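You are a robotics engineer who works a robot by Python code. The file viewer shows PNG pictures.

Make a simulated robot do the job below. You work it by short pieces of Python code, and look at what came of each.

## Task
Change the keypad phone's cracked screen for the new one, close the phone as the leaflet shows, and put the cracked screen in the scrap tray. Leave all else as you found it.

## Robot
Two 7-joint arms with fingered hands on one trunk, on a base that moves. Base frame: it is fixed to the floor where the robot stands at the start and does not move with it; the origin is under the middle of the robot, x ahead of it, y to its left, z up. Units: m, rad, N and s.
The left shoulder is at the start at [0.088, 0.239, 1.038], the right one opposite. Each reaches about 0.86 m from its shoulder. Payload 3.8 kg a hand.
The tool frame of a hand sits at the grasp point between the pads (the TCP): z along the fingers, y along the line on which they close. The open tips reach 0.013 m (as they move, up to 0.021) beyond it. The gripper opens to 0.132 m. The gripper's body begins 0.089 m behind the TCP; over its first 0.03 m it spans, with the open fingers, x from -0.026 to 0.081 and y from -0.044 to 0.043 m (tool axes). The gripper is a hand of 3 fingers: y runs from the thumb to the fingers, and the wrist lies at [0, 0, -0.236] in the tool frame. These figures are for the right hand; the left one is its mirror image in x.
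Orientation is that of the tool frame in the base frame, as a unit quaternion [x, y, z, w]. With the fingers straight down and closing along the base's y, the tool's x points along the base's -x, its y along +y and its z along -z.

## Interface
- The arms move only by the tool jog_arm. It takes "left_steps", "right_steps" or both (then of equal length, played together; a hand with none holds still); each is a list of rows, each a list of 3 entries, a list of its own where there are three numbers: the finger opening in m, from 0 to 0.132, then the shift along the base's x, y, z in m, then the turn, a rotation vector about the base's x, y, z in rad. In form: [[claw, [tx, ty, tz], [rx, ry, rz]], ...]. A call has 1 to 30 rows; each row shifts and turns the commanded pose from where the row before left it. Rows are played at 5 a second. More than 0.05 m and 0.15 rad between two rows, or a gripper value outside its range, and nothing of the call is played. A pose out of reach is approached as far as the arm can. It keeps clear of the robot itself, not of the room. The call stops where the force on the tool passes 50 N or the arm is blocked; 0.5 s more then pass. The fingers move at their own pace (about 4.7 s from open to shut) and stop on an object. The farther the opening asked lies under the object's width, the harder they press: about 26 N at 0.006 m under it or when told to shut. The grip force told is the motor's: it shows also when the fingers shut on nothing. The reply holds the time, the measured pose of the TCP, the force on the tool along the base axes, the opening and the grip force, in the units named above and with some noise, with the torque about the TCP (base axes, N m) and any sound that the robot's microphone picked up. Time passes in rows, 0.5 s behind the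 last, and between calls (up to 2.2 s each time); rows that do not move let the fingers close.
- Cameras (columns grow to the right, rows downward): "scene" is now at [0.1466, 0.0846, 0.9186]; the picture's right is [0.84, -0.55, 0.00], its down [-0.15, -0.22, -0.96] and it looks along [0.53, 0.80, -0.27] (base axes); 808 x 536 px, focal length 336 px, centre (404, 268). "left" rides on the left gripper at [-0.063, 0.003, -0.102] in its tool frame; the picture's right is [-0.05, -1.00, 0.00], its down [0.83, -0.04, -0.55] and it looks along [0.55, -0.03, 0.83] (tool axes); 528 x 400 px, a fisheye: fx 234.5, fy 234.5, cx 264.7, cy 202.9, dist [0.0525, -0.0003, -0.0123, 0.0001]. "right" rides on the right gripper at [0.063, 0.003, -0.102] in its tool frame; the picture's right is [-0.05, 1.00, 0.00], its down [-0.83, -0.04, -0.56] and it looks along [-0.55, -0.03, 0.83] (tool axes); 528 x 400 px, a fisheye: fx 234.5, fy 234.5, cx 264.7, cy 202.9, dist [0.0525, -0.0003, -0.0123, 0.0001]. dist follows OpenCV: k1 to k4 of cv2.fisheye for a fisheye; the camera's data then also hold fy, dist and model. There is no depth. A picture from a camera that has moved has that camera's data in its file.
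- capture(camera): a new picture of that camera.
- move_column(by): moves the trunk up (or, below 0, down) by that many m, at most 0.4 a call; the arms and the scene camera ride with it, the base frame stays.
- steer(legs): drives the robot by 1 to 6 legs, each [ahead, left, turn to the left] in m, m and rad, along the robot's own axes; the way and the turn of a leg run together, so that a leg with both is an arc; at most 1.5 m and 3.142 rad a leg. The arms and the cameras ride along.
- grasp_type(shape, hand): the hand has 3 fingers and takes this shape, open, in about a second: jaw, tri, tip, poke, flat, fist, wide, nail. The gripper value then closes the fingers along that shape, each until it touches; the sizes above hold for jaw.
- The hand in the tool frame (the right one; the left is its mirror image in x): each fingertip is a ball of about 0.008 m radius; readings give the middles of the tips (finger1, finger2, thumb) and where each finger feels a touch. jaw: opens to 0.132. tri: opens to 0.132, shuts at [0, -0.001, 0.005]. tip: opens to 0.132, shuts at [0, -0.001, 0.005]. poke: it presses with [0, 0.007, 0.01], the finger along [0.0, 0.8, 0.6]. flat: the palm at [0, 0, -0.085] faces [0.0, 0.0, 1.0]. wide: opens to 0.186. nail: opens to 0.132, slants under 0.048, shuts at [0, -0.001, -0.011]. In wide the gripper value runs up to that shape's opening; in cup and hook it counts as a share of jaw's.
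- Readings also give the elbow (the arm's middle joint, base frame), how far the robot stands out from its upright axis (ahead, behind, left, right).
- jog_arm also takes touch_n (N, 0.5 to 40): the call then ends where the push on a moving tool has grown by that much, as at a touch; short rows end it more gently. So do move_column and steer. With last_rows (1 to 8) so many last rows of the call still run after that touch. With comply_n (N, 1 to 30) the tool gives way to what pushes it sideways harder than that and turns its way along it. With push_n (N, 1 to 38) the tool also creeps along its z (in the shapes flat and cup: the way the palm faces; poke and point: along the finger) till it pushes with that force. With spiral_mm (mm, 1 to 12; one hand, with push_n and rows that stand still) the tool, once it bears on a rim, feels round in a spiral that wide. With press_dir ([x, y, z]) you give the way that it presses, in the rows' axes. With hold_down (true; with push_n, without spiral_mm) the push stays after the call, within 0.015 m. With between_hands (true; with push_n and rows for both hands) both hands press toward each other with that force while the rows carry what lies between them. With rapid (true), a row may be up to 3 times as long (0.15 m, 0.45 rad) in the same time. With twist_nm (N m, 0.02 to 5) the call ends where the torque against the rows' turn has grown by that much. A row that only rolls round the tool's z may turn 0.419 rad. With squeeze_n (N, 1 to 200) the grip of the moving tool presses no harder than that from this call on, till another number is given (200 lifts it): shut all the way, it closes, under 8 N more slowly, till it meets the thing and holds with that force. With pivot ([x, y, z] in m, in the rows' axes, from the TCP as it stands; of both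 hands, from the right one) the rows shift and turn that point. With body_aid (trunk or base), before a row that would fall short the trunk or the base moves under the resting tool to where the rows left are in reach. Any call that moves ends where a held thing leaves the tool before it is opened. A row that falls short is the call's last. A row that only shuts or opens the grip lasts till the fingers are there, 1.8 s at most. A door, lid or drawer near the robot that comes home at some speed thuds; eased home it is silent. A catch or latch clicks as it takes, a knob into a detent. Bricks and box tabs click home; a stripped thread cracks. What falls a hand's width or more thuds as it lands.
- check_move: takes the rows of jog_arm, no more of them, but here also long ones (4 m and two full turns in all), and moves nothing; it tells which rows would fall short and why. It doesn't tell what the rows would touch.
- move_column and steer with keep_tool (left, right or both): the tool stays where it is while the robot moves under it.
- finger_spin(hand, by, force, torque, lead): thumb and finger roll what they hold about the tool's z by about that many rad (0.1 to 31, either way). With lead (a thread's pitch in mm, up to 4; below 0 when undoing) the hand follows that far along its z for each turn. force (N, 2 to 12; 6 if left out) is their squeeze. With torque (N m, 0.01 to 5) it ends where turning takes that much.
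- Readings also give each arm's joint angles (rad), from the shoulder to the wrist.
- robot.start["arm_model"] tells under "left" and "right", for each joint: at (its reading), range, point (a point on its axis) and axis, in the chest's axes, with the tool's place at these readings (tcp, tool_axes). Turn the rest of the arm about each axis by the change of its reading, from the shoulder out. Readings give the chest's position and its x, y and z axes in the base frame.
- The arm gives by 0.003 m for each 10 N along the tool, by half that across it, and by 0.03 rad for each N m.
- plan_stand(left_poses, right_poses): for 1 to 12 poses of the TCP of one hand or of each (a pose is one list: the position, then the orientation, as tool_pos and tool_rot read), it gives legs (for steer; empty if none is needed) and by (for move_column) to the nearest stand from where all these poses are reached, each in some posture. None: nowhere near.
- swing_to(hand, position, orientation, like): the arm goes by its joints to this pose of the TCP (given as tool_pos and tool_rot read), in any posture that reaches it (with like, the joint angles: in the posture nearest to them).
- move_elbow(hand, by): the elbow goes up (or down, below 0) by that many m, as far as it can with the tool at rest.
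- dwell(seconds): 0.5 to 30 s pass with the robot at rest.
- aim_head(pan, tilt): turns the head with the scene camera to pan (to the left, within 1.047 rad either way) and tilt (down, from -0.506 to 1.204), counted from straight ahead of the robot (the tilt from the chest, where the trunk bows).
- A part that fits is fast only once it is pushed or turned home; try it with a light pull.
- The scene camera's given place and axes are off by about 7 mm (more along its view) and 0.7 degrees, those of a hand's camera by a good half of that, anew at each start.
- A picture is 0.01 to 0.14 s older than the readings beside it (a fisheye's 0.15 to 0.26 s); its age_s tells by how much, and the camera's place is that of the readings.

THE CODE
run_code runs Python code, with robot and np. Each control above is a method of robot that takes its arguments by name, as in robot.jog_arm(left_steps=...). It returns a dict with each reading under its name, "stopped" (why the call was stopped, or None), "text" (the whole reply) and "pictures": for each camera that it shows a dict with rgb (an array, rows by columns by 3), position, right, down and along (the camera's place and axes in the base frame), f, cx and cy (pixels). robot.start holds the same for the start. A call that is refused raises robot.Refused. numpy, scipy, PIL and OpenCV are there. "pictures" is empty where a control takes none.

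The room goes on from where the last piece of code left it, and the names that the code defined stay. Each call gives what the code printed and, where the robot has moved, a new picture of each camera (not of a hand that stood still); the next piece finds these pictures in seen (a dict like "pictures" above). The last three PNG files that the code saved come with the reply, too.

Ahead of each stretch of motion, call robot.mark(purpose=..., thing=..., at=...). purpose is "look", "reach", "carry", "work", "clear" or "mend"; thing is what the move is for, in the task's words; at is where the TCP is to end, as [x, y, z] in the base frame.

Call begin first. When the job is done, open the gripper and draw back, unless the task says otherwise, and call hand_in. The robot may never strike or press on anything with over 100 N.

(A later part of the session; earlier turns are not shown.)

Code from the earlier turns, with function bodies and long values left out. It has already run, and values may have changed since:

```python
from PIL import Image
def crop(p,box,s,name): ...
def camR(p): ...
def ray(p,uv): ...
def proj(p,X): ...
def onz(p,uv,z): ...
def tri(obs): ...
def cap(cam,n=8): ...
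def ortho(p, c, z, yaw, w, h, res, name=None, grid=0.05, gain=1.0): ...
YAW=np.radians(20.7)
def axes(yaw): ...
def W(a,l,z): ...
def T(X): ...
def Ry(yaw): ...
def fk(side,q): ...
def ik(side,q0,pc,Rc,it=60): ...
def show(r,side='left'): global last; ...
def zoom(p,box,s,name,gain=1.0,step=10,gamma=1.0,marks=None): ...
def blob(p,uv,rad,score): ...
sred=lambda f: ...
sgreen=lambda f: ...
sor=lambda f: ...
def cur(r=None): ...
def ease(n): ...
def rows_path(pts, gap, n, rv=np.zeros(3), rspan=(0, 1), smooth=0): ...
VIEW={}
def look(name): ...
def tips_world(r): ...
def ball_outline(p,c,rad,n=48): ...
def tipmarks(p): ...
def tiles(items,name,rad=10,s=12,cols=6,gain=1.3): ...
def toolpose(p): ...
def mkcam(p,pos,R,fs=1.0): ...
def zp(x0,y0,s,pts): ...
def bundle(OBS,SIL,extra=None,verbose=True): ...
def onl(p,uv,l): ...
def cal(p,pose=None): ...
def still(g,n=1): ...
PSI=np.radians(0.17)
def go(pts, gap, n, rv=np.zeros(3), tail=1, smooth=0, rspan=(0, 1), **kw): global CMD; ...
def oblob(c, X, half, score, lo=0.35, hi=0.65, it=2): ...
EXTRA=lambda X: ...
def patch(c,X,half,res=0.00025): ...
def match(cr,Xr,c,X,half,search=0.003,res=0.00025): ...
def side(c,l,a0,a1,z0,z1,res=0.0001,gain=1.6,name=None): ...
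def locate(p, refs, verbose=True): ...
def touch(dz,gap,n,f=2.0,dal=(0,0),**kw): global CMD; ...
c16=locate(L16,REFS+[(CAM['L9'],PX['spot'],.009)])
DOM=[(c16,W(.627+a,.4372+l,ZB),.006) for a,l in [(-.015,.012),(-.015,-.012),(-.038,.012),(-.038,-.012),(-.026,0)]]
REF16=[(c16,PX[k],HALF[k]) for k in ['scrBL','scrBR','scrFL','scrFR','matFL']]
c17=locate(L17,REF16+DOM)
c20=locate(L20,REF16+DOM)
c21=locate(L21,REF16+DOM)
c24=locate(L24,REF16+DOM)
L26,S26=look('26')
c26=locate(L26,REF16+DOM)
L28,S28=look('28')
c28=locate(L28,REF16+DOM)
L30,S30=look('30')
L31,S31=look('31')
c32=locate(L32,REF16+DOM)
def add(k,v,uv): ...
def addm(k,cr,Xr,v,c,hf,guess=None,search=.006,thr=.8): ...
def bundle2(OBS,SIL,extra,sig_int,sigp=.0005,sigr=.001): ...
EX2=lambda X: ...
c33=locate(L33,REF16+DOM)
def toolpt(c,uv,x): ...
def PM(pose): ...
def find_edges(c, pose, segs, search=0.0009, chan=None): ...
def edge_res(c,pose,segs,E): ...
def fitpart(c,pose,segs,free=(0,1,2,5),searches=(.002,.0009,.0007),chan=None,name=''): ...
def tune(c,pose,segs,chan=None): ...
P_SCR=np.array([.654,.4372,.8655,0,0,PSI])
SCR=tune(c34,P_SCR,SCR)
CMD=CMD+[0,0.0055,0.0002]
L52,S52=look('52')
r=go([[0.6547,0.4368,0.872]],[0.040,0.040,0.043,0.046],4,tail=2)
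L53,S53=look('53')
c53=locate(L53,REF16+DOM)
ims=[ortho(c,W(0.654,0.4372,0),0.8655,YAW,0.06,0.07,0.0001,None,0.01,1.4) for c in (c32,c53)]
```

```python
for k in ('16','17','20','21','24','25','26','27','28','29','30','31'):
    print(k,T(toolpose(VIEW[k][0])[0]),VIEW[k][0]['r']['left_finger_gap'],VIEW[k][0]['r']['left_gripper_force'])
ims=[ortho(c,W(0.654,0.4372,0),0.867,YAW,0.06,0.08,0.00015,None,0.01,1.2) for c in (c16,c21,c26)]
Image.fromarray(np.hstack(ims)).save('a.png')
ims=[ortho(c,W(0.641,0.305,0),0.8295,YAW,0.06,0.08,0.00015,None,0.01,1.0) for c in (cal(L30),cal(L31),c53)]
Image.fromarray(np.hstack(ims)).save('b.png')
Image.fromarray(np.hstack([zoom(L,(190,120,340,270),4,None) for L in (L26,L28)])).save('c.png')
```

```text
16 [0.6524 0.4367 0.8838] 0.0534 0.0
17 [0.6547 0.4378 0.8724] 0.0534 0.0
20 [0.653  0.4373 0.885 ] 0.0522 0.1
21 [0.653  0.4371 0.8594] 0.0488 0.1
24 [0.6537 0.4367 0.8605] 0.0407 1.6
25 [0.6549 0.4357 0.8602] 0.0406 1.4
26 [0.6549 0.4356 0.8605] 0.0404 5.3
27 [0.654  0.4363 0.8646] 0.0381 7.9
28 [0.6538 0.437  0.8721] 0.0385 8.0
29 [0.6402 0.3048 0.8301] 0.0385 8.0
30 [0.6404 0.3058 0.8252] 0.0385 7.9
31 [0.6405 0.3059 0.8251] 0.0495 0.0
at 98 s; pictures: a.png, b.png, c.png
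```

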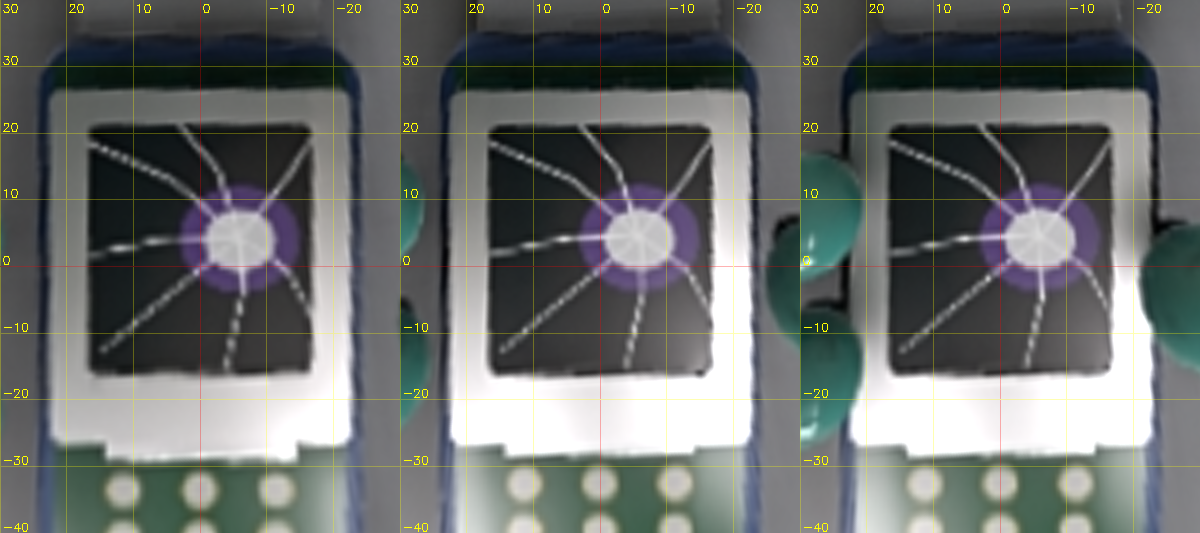

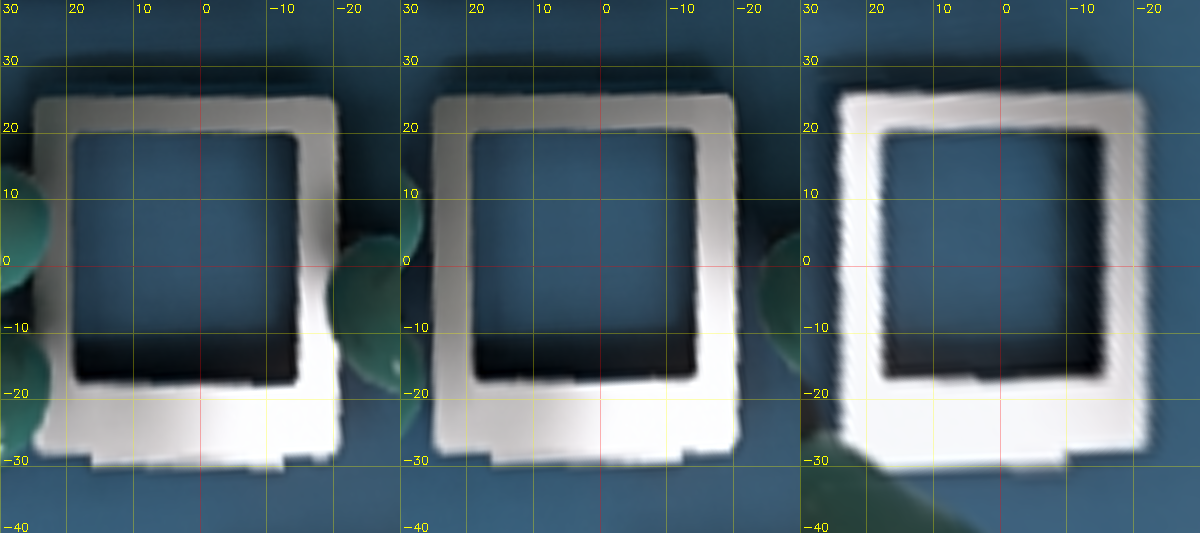

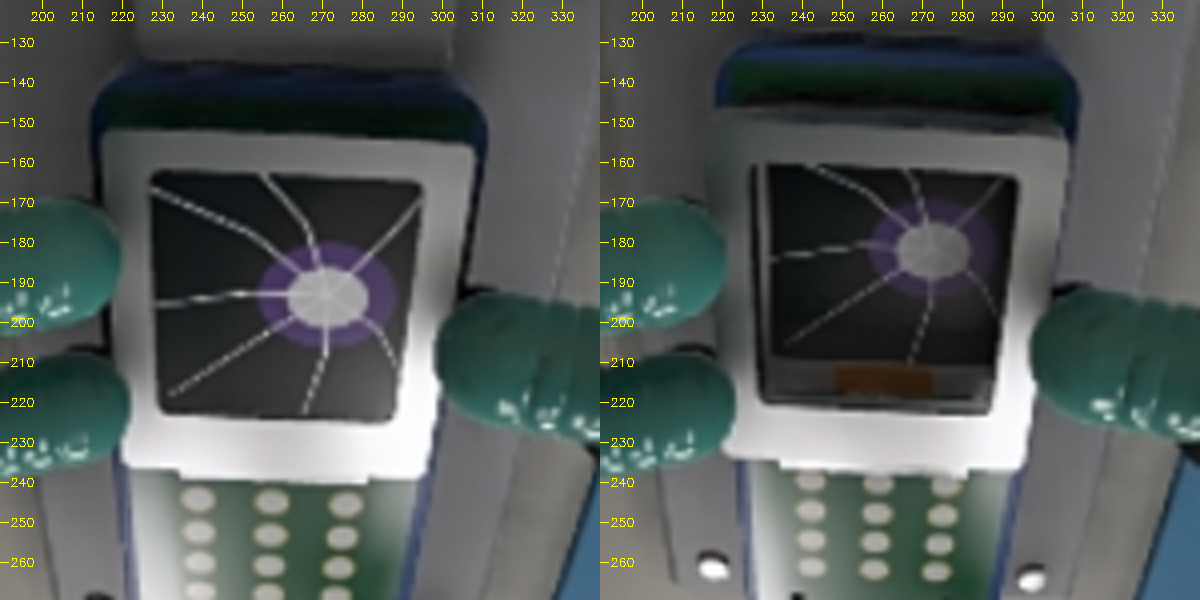

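```python
red=lambda x:x[...,0]
P_FR=np.array([0.654,0.4372,0.867,0,0,PSI])
FR=[(1,.0167,-.014,.019,1),(1,-.0167,-.014,.019,-1),(0,.0213,-.014,.014,1),(0,-.0165,-.014,.014,-1),(0,.0266,-.019,.019,-1)]
FR=tune(c21,P_FR,FR,red); print(FR)
for n_,c in (('16',c16),('17',c17),('20',c20),('21',c21),('24',c24),('26',c26)):
    fitpart(c,P_FR,FR,chan=red,name=n_)
fitpart(c28,P_FR+[0,0,.010,0,0,0],FR,chan=red,name='28')
fitpart(c28,P_FR+[0,0,.010,0,0,0],FR,chan=red,name='28',free=range(6))
PF=np.array([0.640,0.307,0.8295,0,0,0])
for n_,c in (('30',cal(L30)),('31',cal(L31)),('53',c53)):
    fitpart(c,PF,FR,chan=red,name=n_)
for k in [str(i) for i in range(39,51)]:
    print(k,T(toolpose(VIEW[k][0])[0]),VIEW[k][0]['r']['left_finger_gap'],VIEW[k][0]['r']['left_gripper_force'],VIEW[k][0]['r'].get('cmd'),T(np.array(VIEW[k][0]['r']['left_wrist_force'])).round(1))
```

```text
[(1, 0.016802619832636017, -0.014, 0.019, 1), (1, -0.01688791008808432, -0.014, 0.019, -1), (0, 0.021187460295795376, -0.014, 0.014, 1), (0, -0.016464056723953735, -0.014, 0.014, -1), (0, 0.026409194748397268, -0.019, 0.019, -1)]
16 pose [0.6541 0.4372 0.867 ] [0.   0.   0.13] rel tool mm [  1.21   0.21 -17.63] [-0.03  0.24 -0.17] res [(33, 0.01), (32, -0.01), (28, -0.0), (28, 0.01), (38, -0.01)]
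17 pose [0.6539 0.4372 0.8665] [0.   0.   0.19] rel tool mm [ 0.06 -0.3  -6.72] [-0.08  0.24 -0.13] res [(33, -0.02), (33, 0.03), (27, -0.08), (28, -0.08), (38, 0.04)]
20 pose [0.6542 0.4373 0.8671] [ 0.    0.   -0.09] rel tool mm [  0.39  -0.36 -18.86] [-0.17  0.25 -0.39] res [(33, 0.0), (33, -0.0), (27, 0.03), (28, 0.05), (38, -0.02)]
21 pose [0.6541 0.4372 0.8671] [0.   0.   0.04] rel tool mm [ 0.46 -0.26  7.97] [-0.17  0.22 -0.27] res [(33, -0.0), (33, 0.01), (28, 0.01), (28, 0.02), (38, -0.01)]
24 pose [0.6538 0.4371 0.8667] [0.   0.   0.13] rel tool mm [-0.    0.67  6.87] [-0.2   0.23 -0.17] res [(33, -0.01), (33, 0.0), (27, 0.05), (28, -0.04), (38, -0.03)]
26 pose [0.654  0.4371 0.8668] [0.   0.   0.14] rel tool mm [-0.09  1.18  7.12] [-0.13  0.33 -0.15] res [(33, -0.0), (33, -0.0), (27, 0.01), (28, -0.02), (38, -0.01)]
28 pose [0.6539 0.4385 0.8776] [0.   0.   0.12] rel tool mm [0.13 1.47 5.5 ] [-0.19  0.18 -0.19] res [(33, -0.04), (33, 0.11), (28, -0.0), (28, -0.18), (37, 0.04)]
28 pose [0.6536 0.4386 0.8773] [-1.06  0.93  0.31] rel tool mm [-0.09  1.53  5.19] [-1.25  1.11 -0.  ] res [(33, -0.0), (33, 0.02), (28, -0.06), (28, 0.02), (38, 0.03)]
30 pose [0.6404 0.3072 0.8304] [ 0.    0.   -0.03] rel tool mm [0.02 1.47 5.22] [-0.16  0.17 -0.3 ] res [(33, -0.03), (33, 0.05), (28, 0.01), (28, -0.12), (38, 0.0)]
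31 pose [0.6404 0.3074 0.8297] [0.   0.   0.28] rel tool mm [-0.06  1.51  4.66] [-0.15  0.16  0.01] res [(33, -0.0), (33, 0.01), (28, 0.0), (28, -0.02), (38, -0.01)]
53 pose [0.6402 0.3054 0.8287] [0.   0.   0.49] rel tool mm [ -13.88 -131.47  -42.68] [-0.04  0.06  0.11] res [(33, -0.03), (33, 0.04), (28, -0.1), (28, -0.04), (38, 0.08)]
39 [0.6382 0.5976 0.8238] 0.0372 0.0 None [-0.1  0.9 -0.2]
40 [0.5656 0.2814 0.8417] 0.0407 0.1 [0.5668 0.2815 0.842 ] [-0.4 -0.8 -0.2]
41 [0.5664 0.2814 0.8241] 0.0362 0.0 [0.5668 0.2815 0.8246] [-0.  -0.1 -0.2]
42 [0.5665 0.2814 0.8244] 0.0208 0.0 None [ 0.3 -0.1  1.6]
43 [0.5662 0.2759 0.8254] 0.0376 0.1 None [-0.3  1.1  2.7]
44 [0.5666 0.281  0.8242] 0.039 0.0 None [-0.9 -0.9  3.6]
45 [0.5663 0.2866 0.8233] 0.0389 0.2 None [ 0.1  0.2 -0.1]
46 [0.5661 0.2869 0.8225] 0.0389 0.1 [0.5669 0.2862 0.8225] [ 0.4 -0.4 -0.6]
47 [0.5663 0.2869 0.823 ] 0.0313 4.8 None [0.1 0.1 1.3]
48 [0.566  0.2867 0.8313] 0.0309 5.2 [0.5669 0.2862 0.8305] [ 0.   0.9 -0.4]
49 [0.6533 0.4384 0.866 ] 0.0306 4.7 [0.6548 0.4369 0.8655] [-0.1 -0.7 -0.6]
50 [0.6538 0.4366 0.8626] 0.0307 5.0 [0.6546 0.4364 0.862 ] [0.3 0.1 0. ]
at 98 s; pictures: none, as the robot has not moved
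```

```python
robot.mark(purpose='reach',thing='screen frame',at=[float(x) for x in W(0.641,0.3068,0.8237)])
r=go([[0.654,0.434,0.883],[0.643,0.325,0.880],[0.641,0.3068,0.848],[0.641,0.3068,0.8237]],0.047,13,tail=2,smooth=2)
L54,S54=look('54'); c54=cal(L54); P54=fitpart(c54,PF,FR,chan=red,name='frame')
zoom(L54,(170,100,370,300),5,'a.png'); zoom(S54,(360,200,500,275),8,'b.png')
```

```text
t 101.2 stop None T [0.6401 0.308  0.8231] rot(deg,T) [ 0.09 -0.13  0.5 ] F [-0.1 -0.6 -0.7] M [-0.   -0.01 -0.02] gap 0.0434 grip 0.1 elbow [0.42 0.5  1.14]
    left_mean force [-0.01, 0.32, -0.04]
    right_mean force [0.04, 0.02, 0.03]
    left joints allow a turn about the tool's z of [2.269, -4.189]
   cmd [0.641  0.3068 0.8237] tips [[-0.0119, 0.0313, -0.0104], [0.011, 0.0307, -0.0111], [-0.0002, -0.0322, -0.0125]]
frame pose [0.6405 0.307  0.8295] [0.   0.   0.45] rel tool mm [ 0.04 -0.41  6.92] [-0.    0.1   0.04] res [(33, 0.08), (33, -0.04), (28, 0.01), (28, 0.04), (38, -0.04)]
at 101 s; pictures: scene, left, a.png, b.png
```

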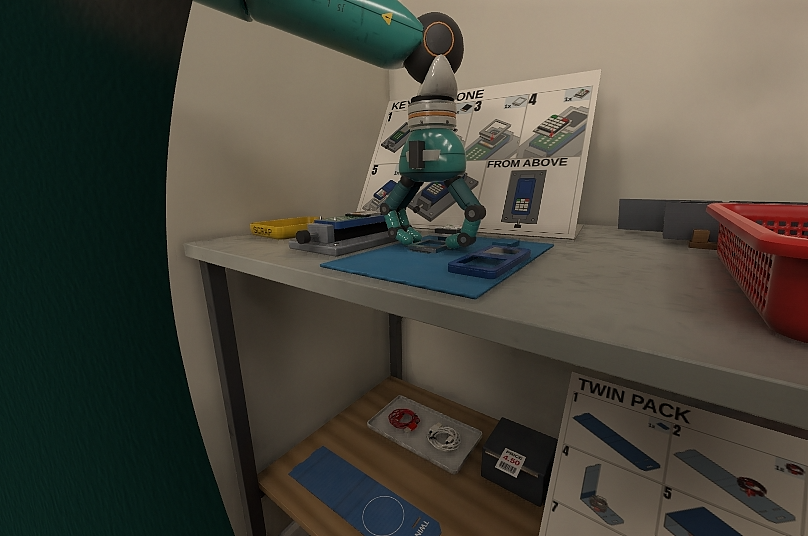

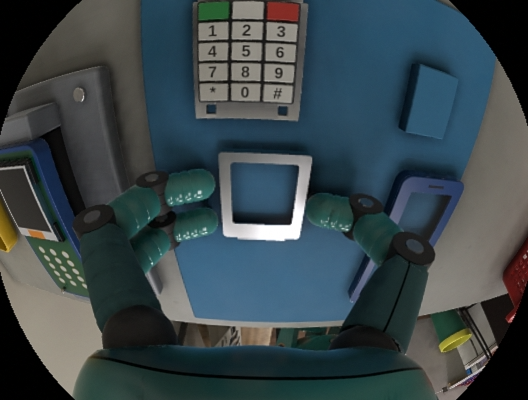

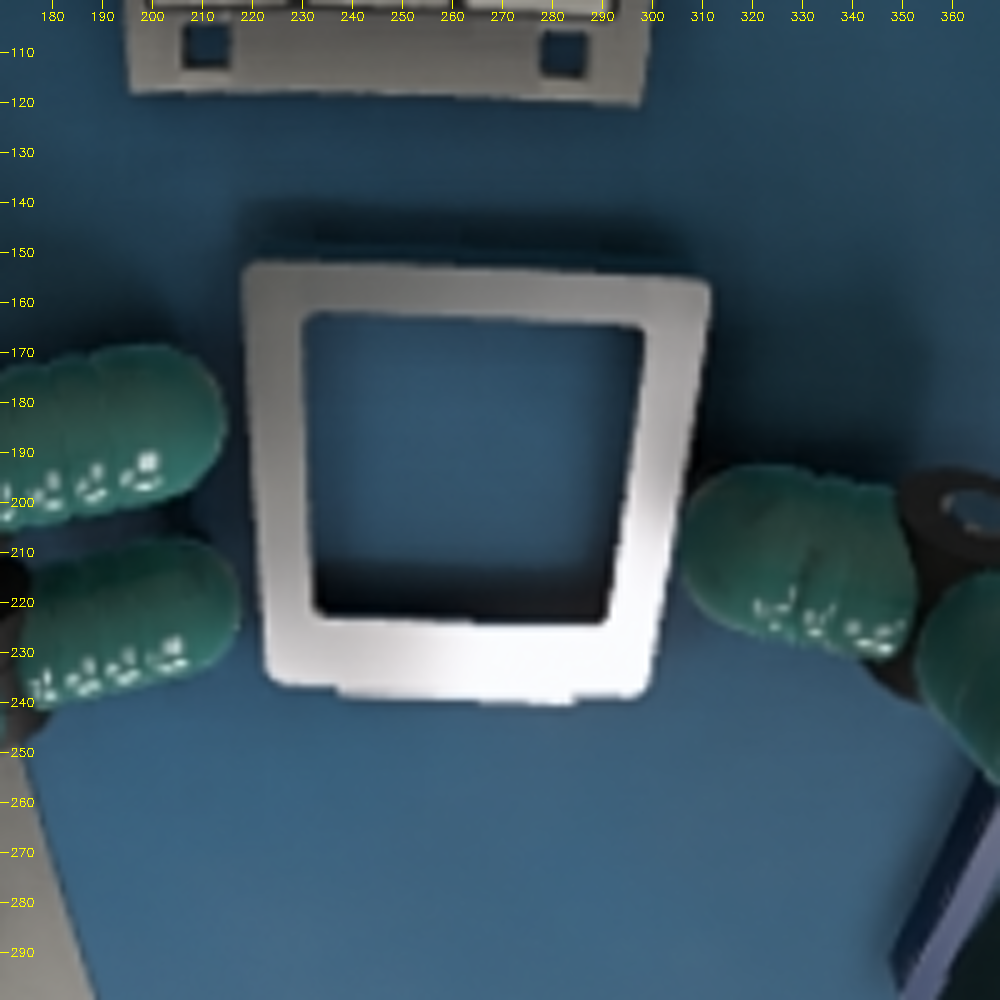

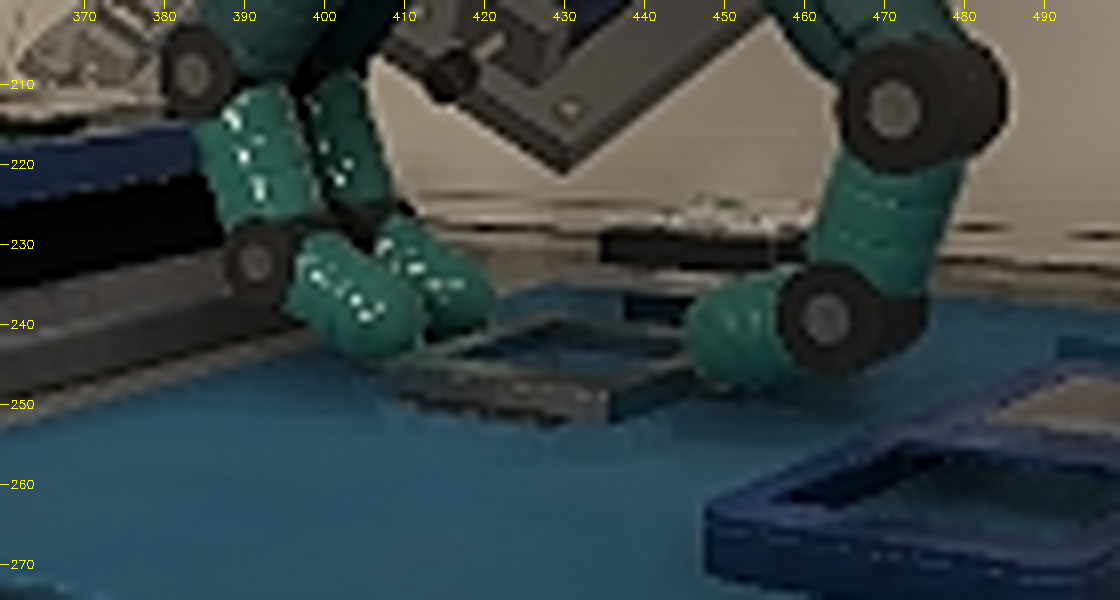

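```python
r=robot.jog_arm(left_steps=still(0.030,4),squeeze_n=8); show(r); print(r['left_fingertips'])
L55,S55=look('55'); c55=cal(L55); P55=fitpart(c55,P54,FR,chan=red,name='frame'); fitpart(c55,P54,FR,chan=red,name='frame',free=range(6))
zoom(L55,(170,100,370,300),5,'a.png'); zoom(S55,(360,200,500,275),8,'b.png')
```

```text
t 102.6 stop None T [0.6389 0.3074 0.8242] rot(deg,T) [ 0.09 -0.13  0.5 ] F [ 0.5 -0.8  2. ] M [ 0.03 -0.01 -0.01] gap 0.0395 grip 5.4 elbow [0.42 0.5  1.14]
    left_mean force [0.13, -0.08, 1.33]
    left_touch [[-0.0118, 0.023, -0.0056], [0.0109, 0.0224, -0.0058], [0.0003, -0.0219, -0.0049]]
    right_mean force [-0.03, 0.24, -0.13]
    left joints allow a turn about the tool's z of [2.269, -4.189]
[[-0.0116, 0.0289, -0.0111], [0.0116, 0.0282, -0.0112], [0.0006, -0.0276, -0.0119]]
frame pose [0.639  0.3084 0.8306] [0.   0.   0.82] rel tool mm [-0.12  1.09  6.59] [-0.08  0.07  0.39] res [(33, 0.0), (33, -0.01), (28, 0.06), (28, -0.01), (38, -0.02)]
frame pose [0.639  0.3084 0.8306] [-0.17 -0.02  0.88] rel tool mm [-0.12  1.09  6.59] [-0.24  0.05  0.45] res [(33, -0.01), (33, -0.02), (28, 0.06), (28, -0.01), (38, -0.02)]
at 103 s; pictures: scene, left, a.png, b.png
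```

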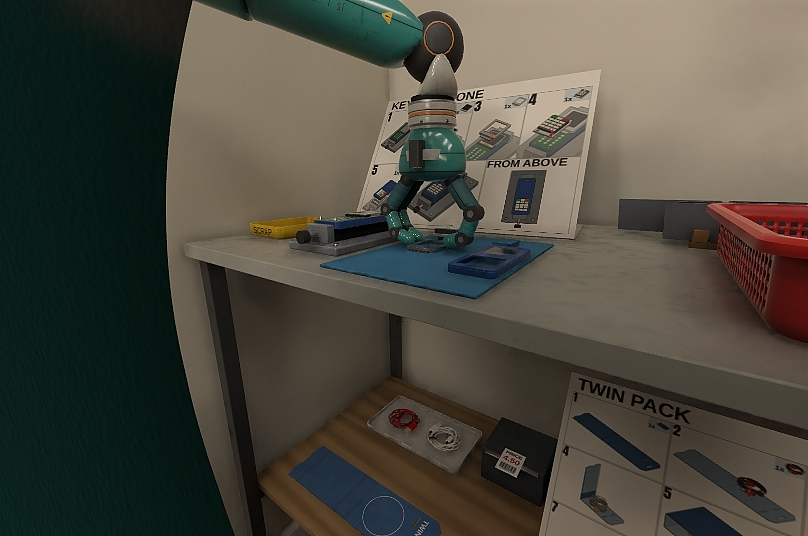

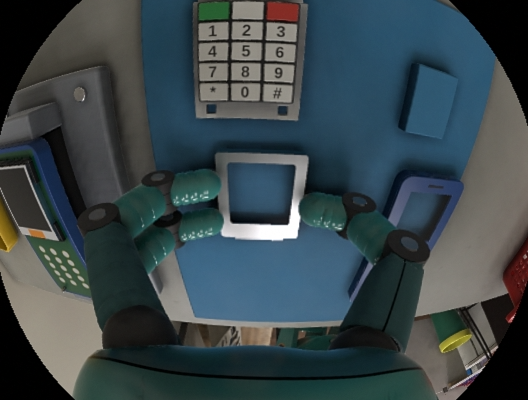

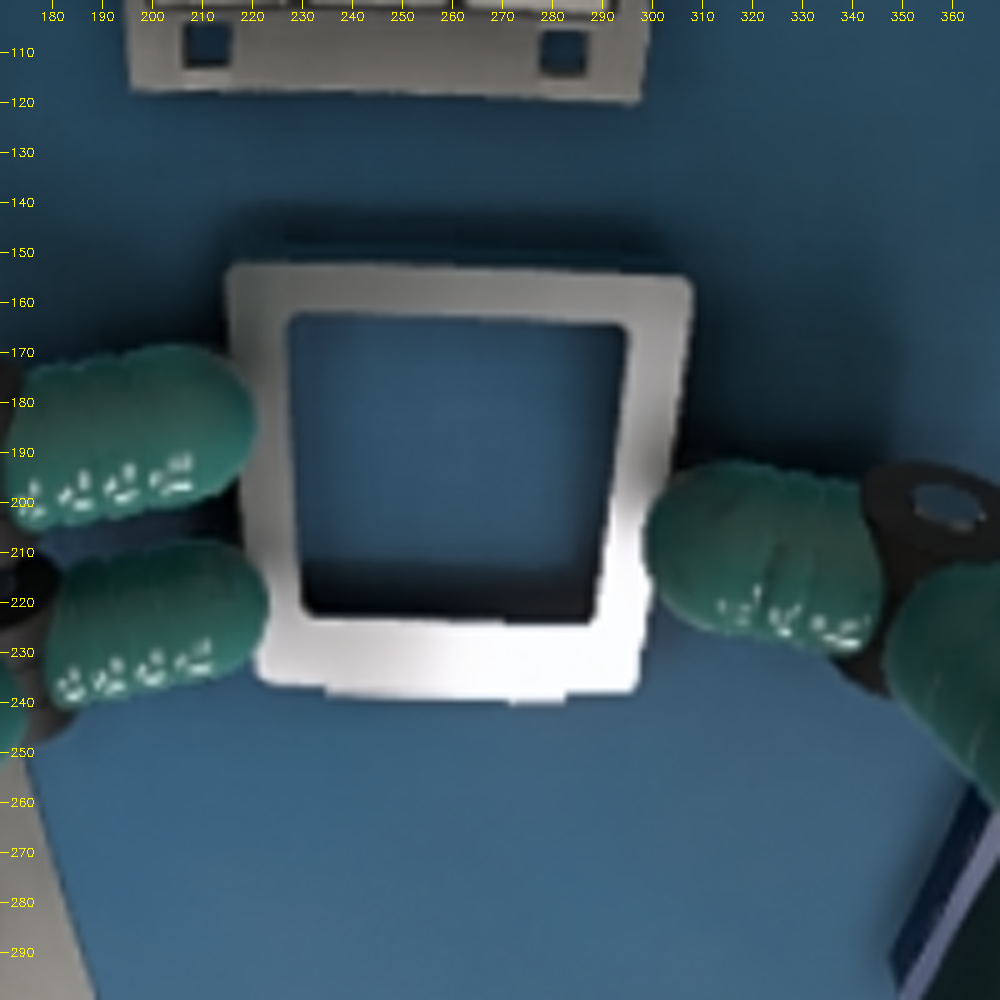

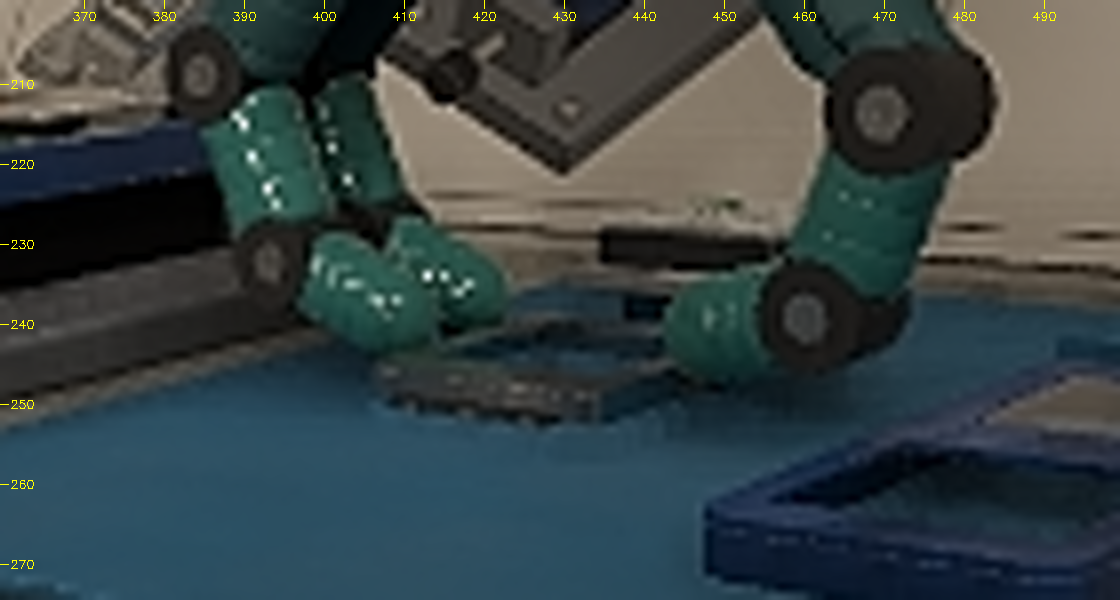

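```python
robot.mark(purpose='carry',thing='screen frame',at=[float(x) for x in W(0.6547,0.4358,0.8605)])
r=go([[0.641,0.3068,0.853],[0.644,0.335,0.885],[0.6547,0.4358,0.885],[0.6547,0.4358,0.8695]],0.030,15,rv=np.array([0,0,np.radians(-0.6)]),tail=2,smooth=2,rspan=(.2,.8))
L56,S56=look('56'); c56=locate(L56,REF16+DOM); P56=fitpart(c56,P_FR+[0,0,.008,0,0,0],FR,chan=red,name='frame'); fitpart(c56,P56,FR,chan=red,name='frame',free=range(6))
zoom(L56,(170,100,370,300),5,'a.png'); zoom(S56,(285,170,420,262),7,'b.png')
```

```text
t 106.1 stop None T [0.6547 0.436  0.8698] rot(deg,T) [-0.02 -0.11  0.03] F [ 0.1 -0.   0.1] M [-0.04 -0.01  0.03] gap 0.0383 grip 8.1 elbow [0.38 0.49 1.21]
    left_mean force [-0.4, -0.29, -0.18]
    left_touch [[-0.0128, 0.0229, -0.0027], [0.0122, 0.0231, -0.0029], [-0.0004, -0.0216, -0.0041]]
    right_mean force [-0.02, 0.01, 0.39]
    left joints allow a turn about the tool's z of [1.745, -4.712]
   cmd [0.6547 0.4358 0.8695] tips [[-0.0116, 0.0289, -0.0111], [0.0116, 0.0282, -0.0112], [0.0006, -0.0276, -0.0119]]
located [0.6548 0.4361 0.8697] rot [-0.01 -0.04 -0.13] corr [-0.      0.0003  0.0001] n 8 res [ 0.3 -0.1 -0.3 -0.  -0.  -0.1  0.1  0.1  0.  -0.  -0.2  0.1  0.   0.1  0.   0.1]
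frame pose [0.655  0.4378 0.8758] [ 0.    0.   -0.38] rel tool mm [0.15 1.74 6.12] [ 0.01  0.04 -0.25] res [(31, 0.04), (33, -0.02), (28, 0.03), (27, 0.07), (37, -0.05)]
frame pose [0.655  0.4379 0.8758] [-1.64 -0.15  0.13] rel tool mm [0.15 1.78 6.12] [-1.63 -0.11  0.26] res [(25, -0.0), (33, 0.01), (28, 0.06), (28, 0.0), (38, -0.04)]
at 106 s; pictures: scene, left, a.png, b.png
```

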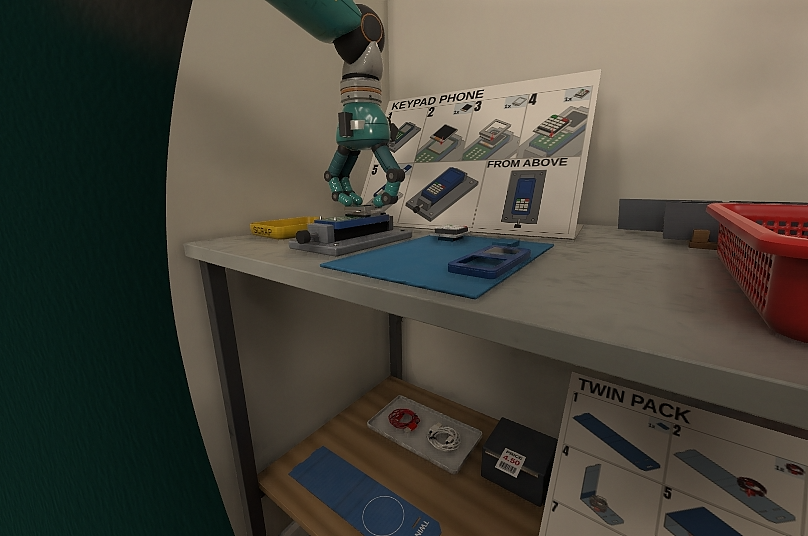

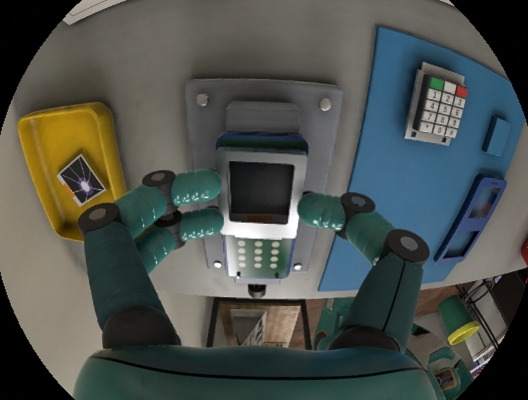

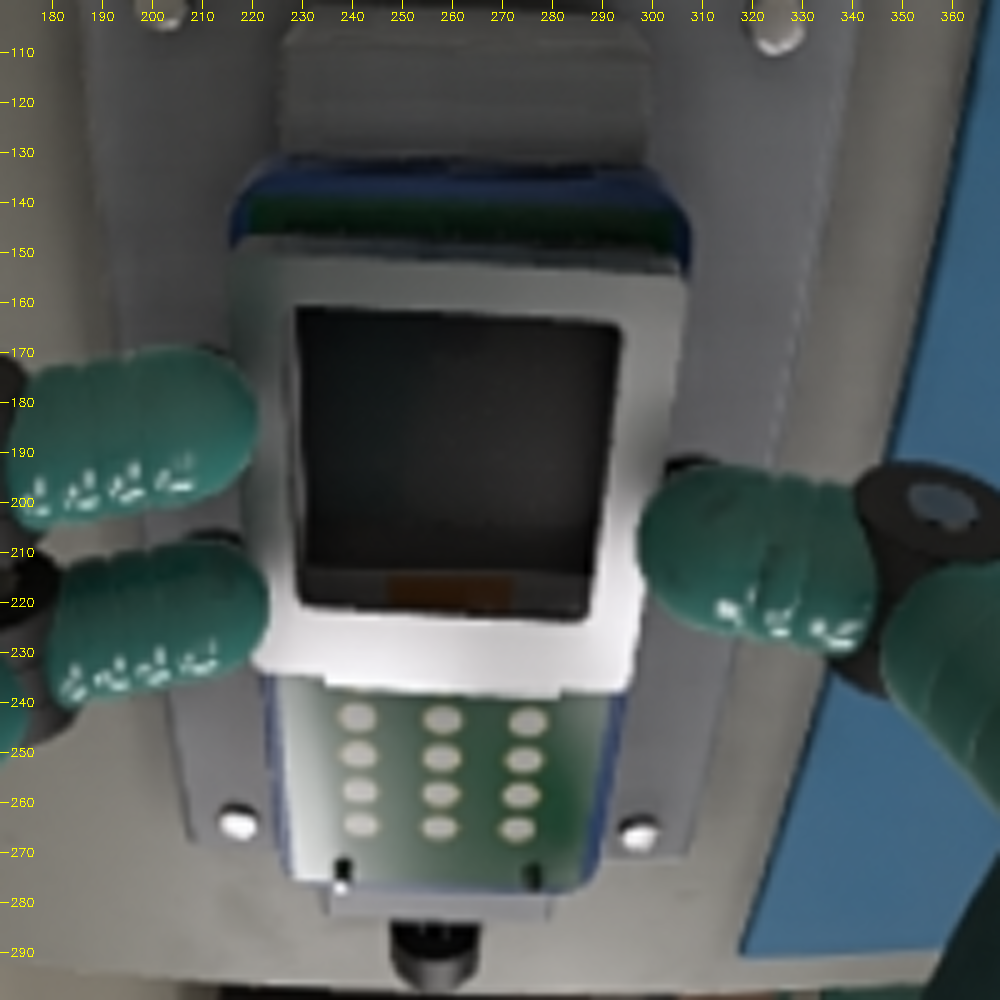

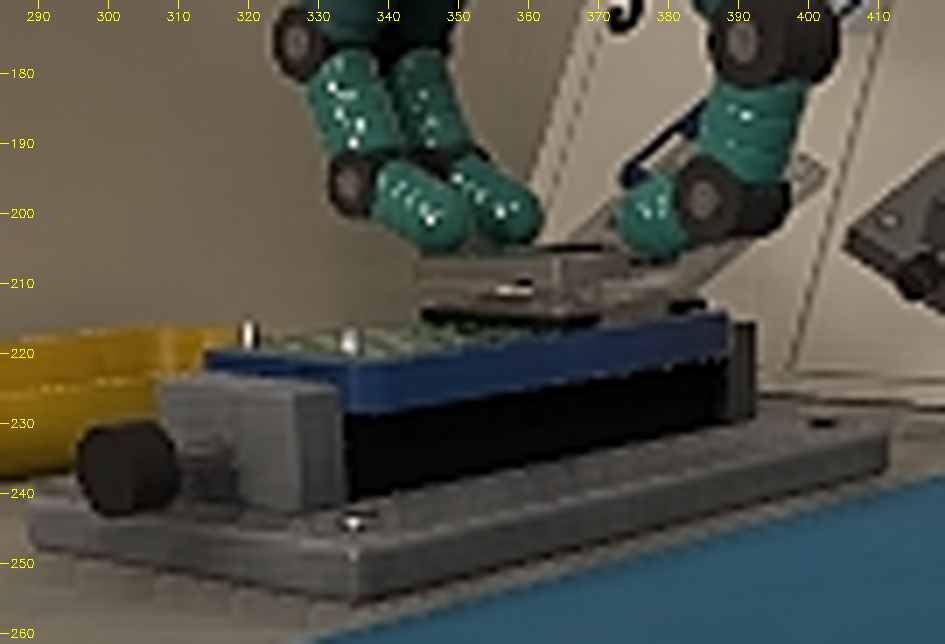

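```python
r=go([CMD+[-0.0008,-0.0006,-0.0035]],0.030,2,tail=2)
L57,S57=look('57'); c57=locate(L57,REF16+DOM); P57=fitpart(c57,P_FR+[0,0,.005,0,0,0],FR,chan=red,name='frame'); fitpart(c57,P57,FR,chan=red,name='frame',free=range(6))
zoom(L57,(170,100,370,300),5,'a.png'); zoom(S57,(285,170,420,262),7,'b.png')
```

```text
t 107.0 stop None T [0.6538 0.435  0.8658] rot(deg,T) [ 0.09 -0.13  0.03] F [-1.   0.1  0.3] M [ 0.01 -0.03  0.  ] gap 0.0383 grip 7.9 elbow [0.38 0.48 1.21]
    left_mean force [0.17, -0.11, 0.17]
    left_touch [[-0.0117, 0.0235, -0.0025], [0.0115, 0.0234, -0.0028], [0.0002, -0.0222, -0.0033]]
    right_mean force [-0.24, 0.38, -0.07]
    left joints allow a turn about the tool's z of [1.745, -4.712]
   cmd [0.6539 0.4352 0.866 ] tips [[-0.0116, 0.0289, -0.0111], [0.0116, 0.0282, -0.0112], [0.0006, -0.0276, -0.0119]]
located [0.6534 0.4352 0.8661] rot [ 0.04 -0.02 -0.1 ] corr [-0.0002  0.0001  0.0005] n 6 res [-0.1 -0.  -0.1 -0.1  0.1 -0.  -0.   0.1  0.   0.   0.1  0. ]
frame pose [0.6534 0.4368 0.8719] [ 0.    0.   -0.42] rel tool mm [0.01 1.63 5.83] [-0.04  0.02 -0.32] res [(33, -0.03), (33, 0.04), (28, 0.05), (28, -0.01), (38, -0.01)]
frame pose [0.6532 0.4369 0.8716] [-1.54  0.47  0.15] rel tool mm [-0.18  1.7   5.51] [-1.58  0.48  0.24] res [(33, -0.01), (33, 0.01), (28, 0.04), (28, 0.01), (38, -0.02)]
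at 107 s; pictures: scene, left, a.png, b.png
```

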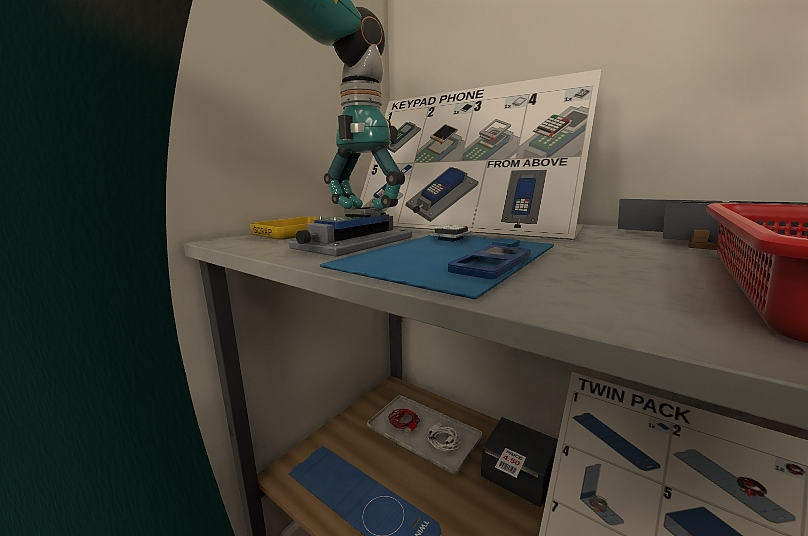

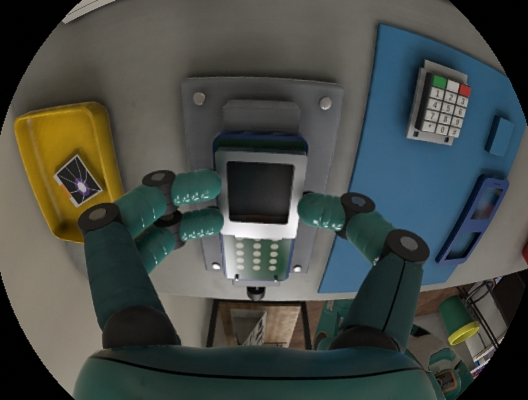

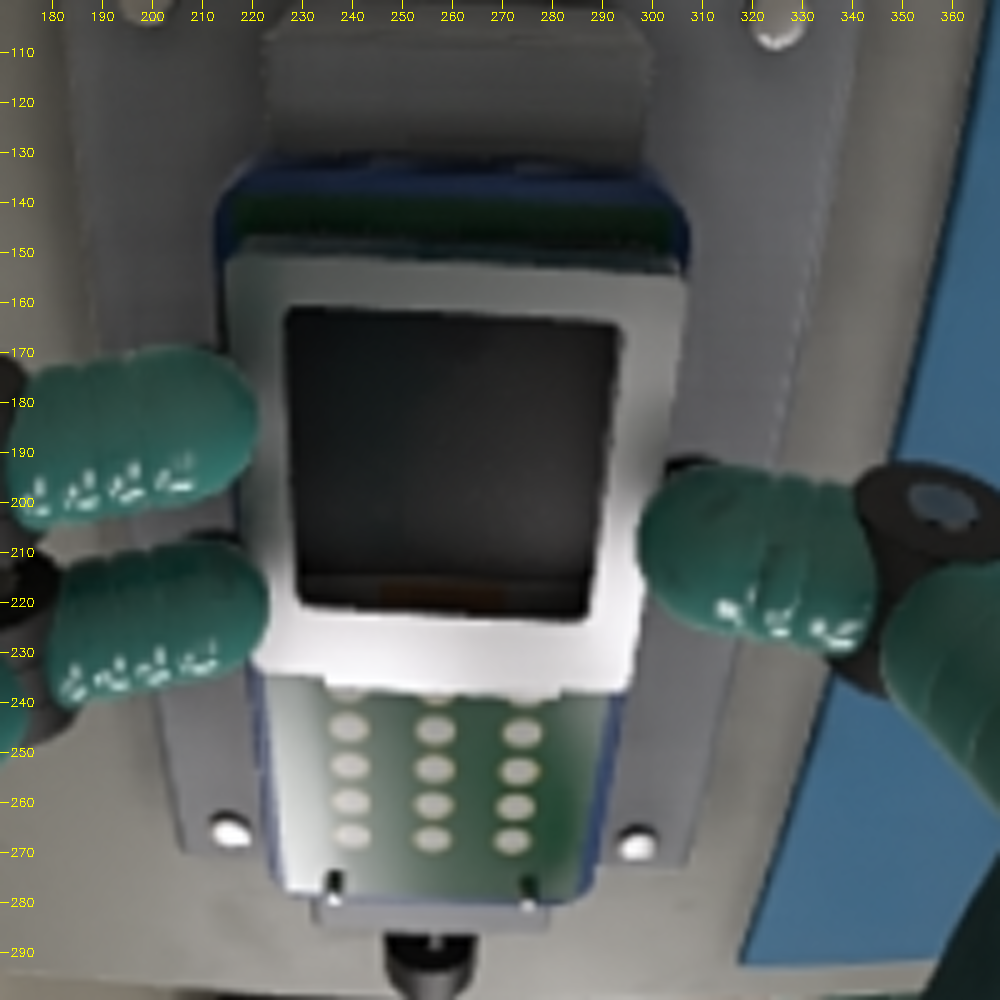

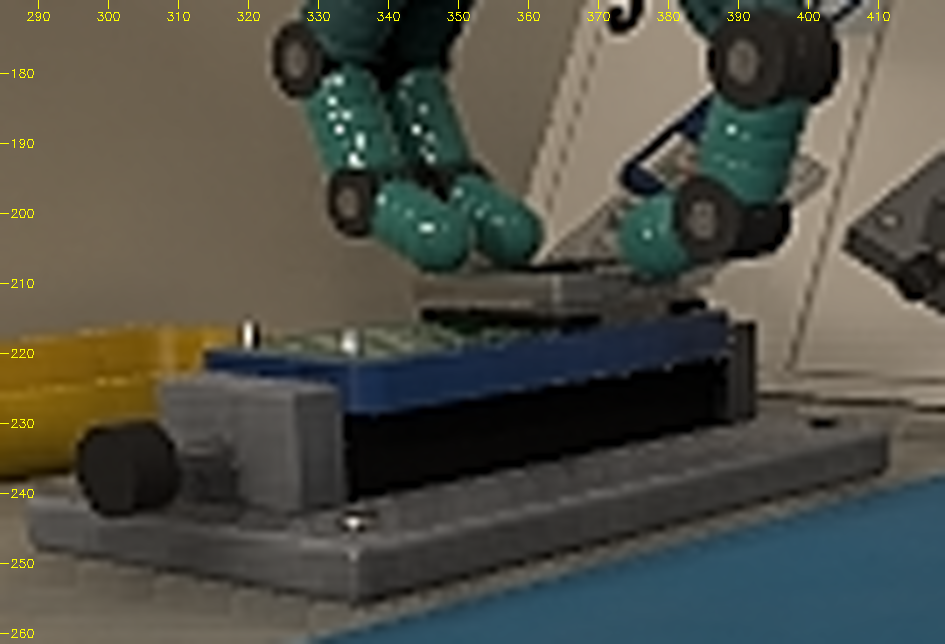

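```python
r=go([[0.6545,0.4355,0.8645],[0.6545,0.4355,0.8615]],0.030,4,tail=2,touch_n=4)
L58,S58=look('58'); c58=locate(L58,REF16+DOM); P58=fitpart(c58,P_FR+[0,0,.001,0,0,0],FR,chan=red,name='frame'); fitpart(c58,P58,FR,chan=red,name='frame',free=range(6))
zoom(L58,(170,100,370,300),5,'a.png'); zoom(S58,(285,170,420,262),7,'b.png')
```

```text
t 108.4 stop None T [0.6527 0.4361 0.8613] rot(deg,T) [ 0.09 -0.13 -0.19] F [0.1 0.2 0.7] M [ 0.06  0.01 -0.02] gap 0.0383 grip 8.1 elbow [0.38 0.49 1.21]
    left_mean force [-0.1, 0.12, 1.18]
    left_touch [[-0.0122, 0.0231, -0.0033], [0.0113, 0.0229, -0.0031], [0.0003, -0.0216, -0.0043]]
    right_mean force [0.22, 0.33, 0.1]
    left joints allow a turn about the tool's z of [1.745, -4.712]
    heard snap
   cmd [0.6545 0.4355 0.8615] tips [[-0.0116, 0.0289, -0.0111], [0.0116, 0.0282, -0.0112], [0.0006, -0.0276, -0.0119]]
located [0.6534 0.4353 0.8615] rot [ 0.07 -0.08 -0.16] corr [ 0.0004 -0.0001  0.0004] n 8 res [ 0.1  0.1 -0.1 -0.2 -0.2 -0.1  0.1  0.1  0.  -0.   0.  -0.   0.   0.1  0.   0. ]
frame pose [0.6535 0.4369 0.8676] [ 0.    0.   -0.43] rel tool mm [0.12 1.61 6.11] [-0.07  0.08 -0.27] res [(33, -0.03), (33, 0.03), (28, 0.04), (28, -0.03), (38, -0.0)]
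frame pose [0.6534 0.437  0.8675] [-1.61  0.36 -0.05] rel tool mm [0.01 1.67 5.99] [-1.68  0.44  0.11] res [(33, -0.01), (33, -0.01), (28, 0.04), (28, 0.02), (38, -0.03)]
at 108 s; pictures: scene, left, a.png, b.png
```

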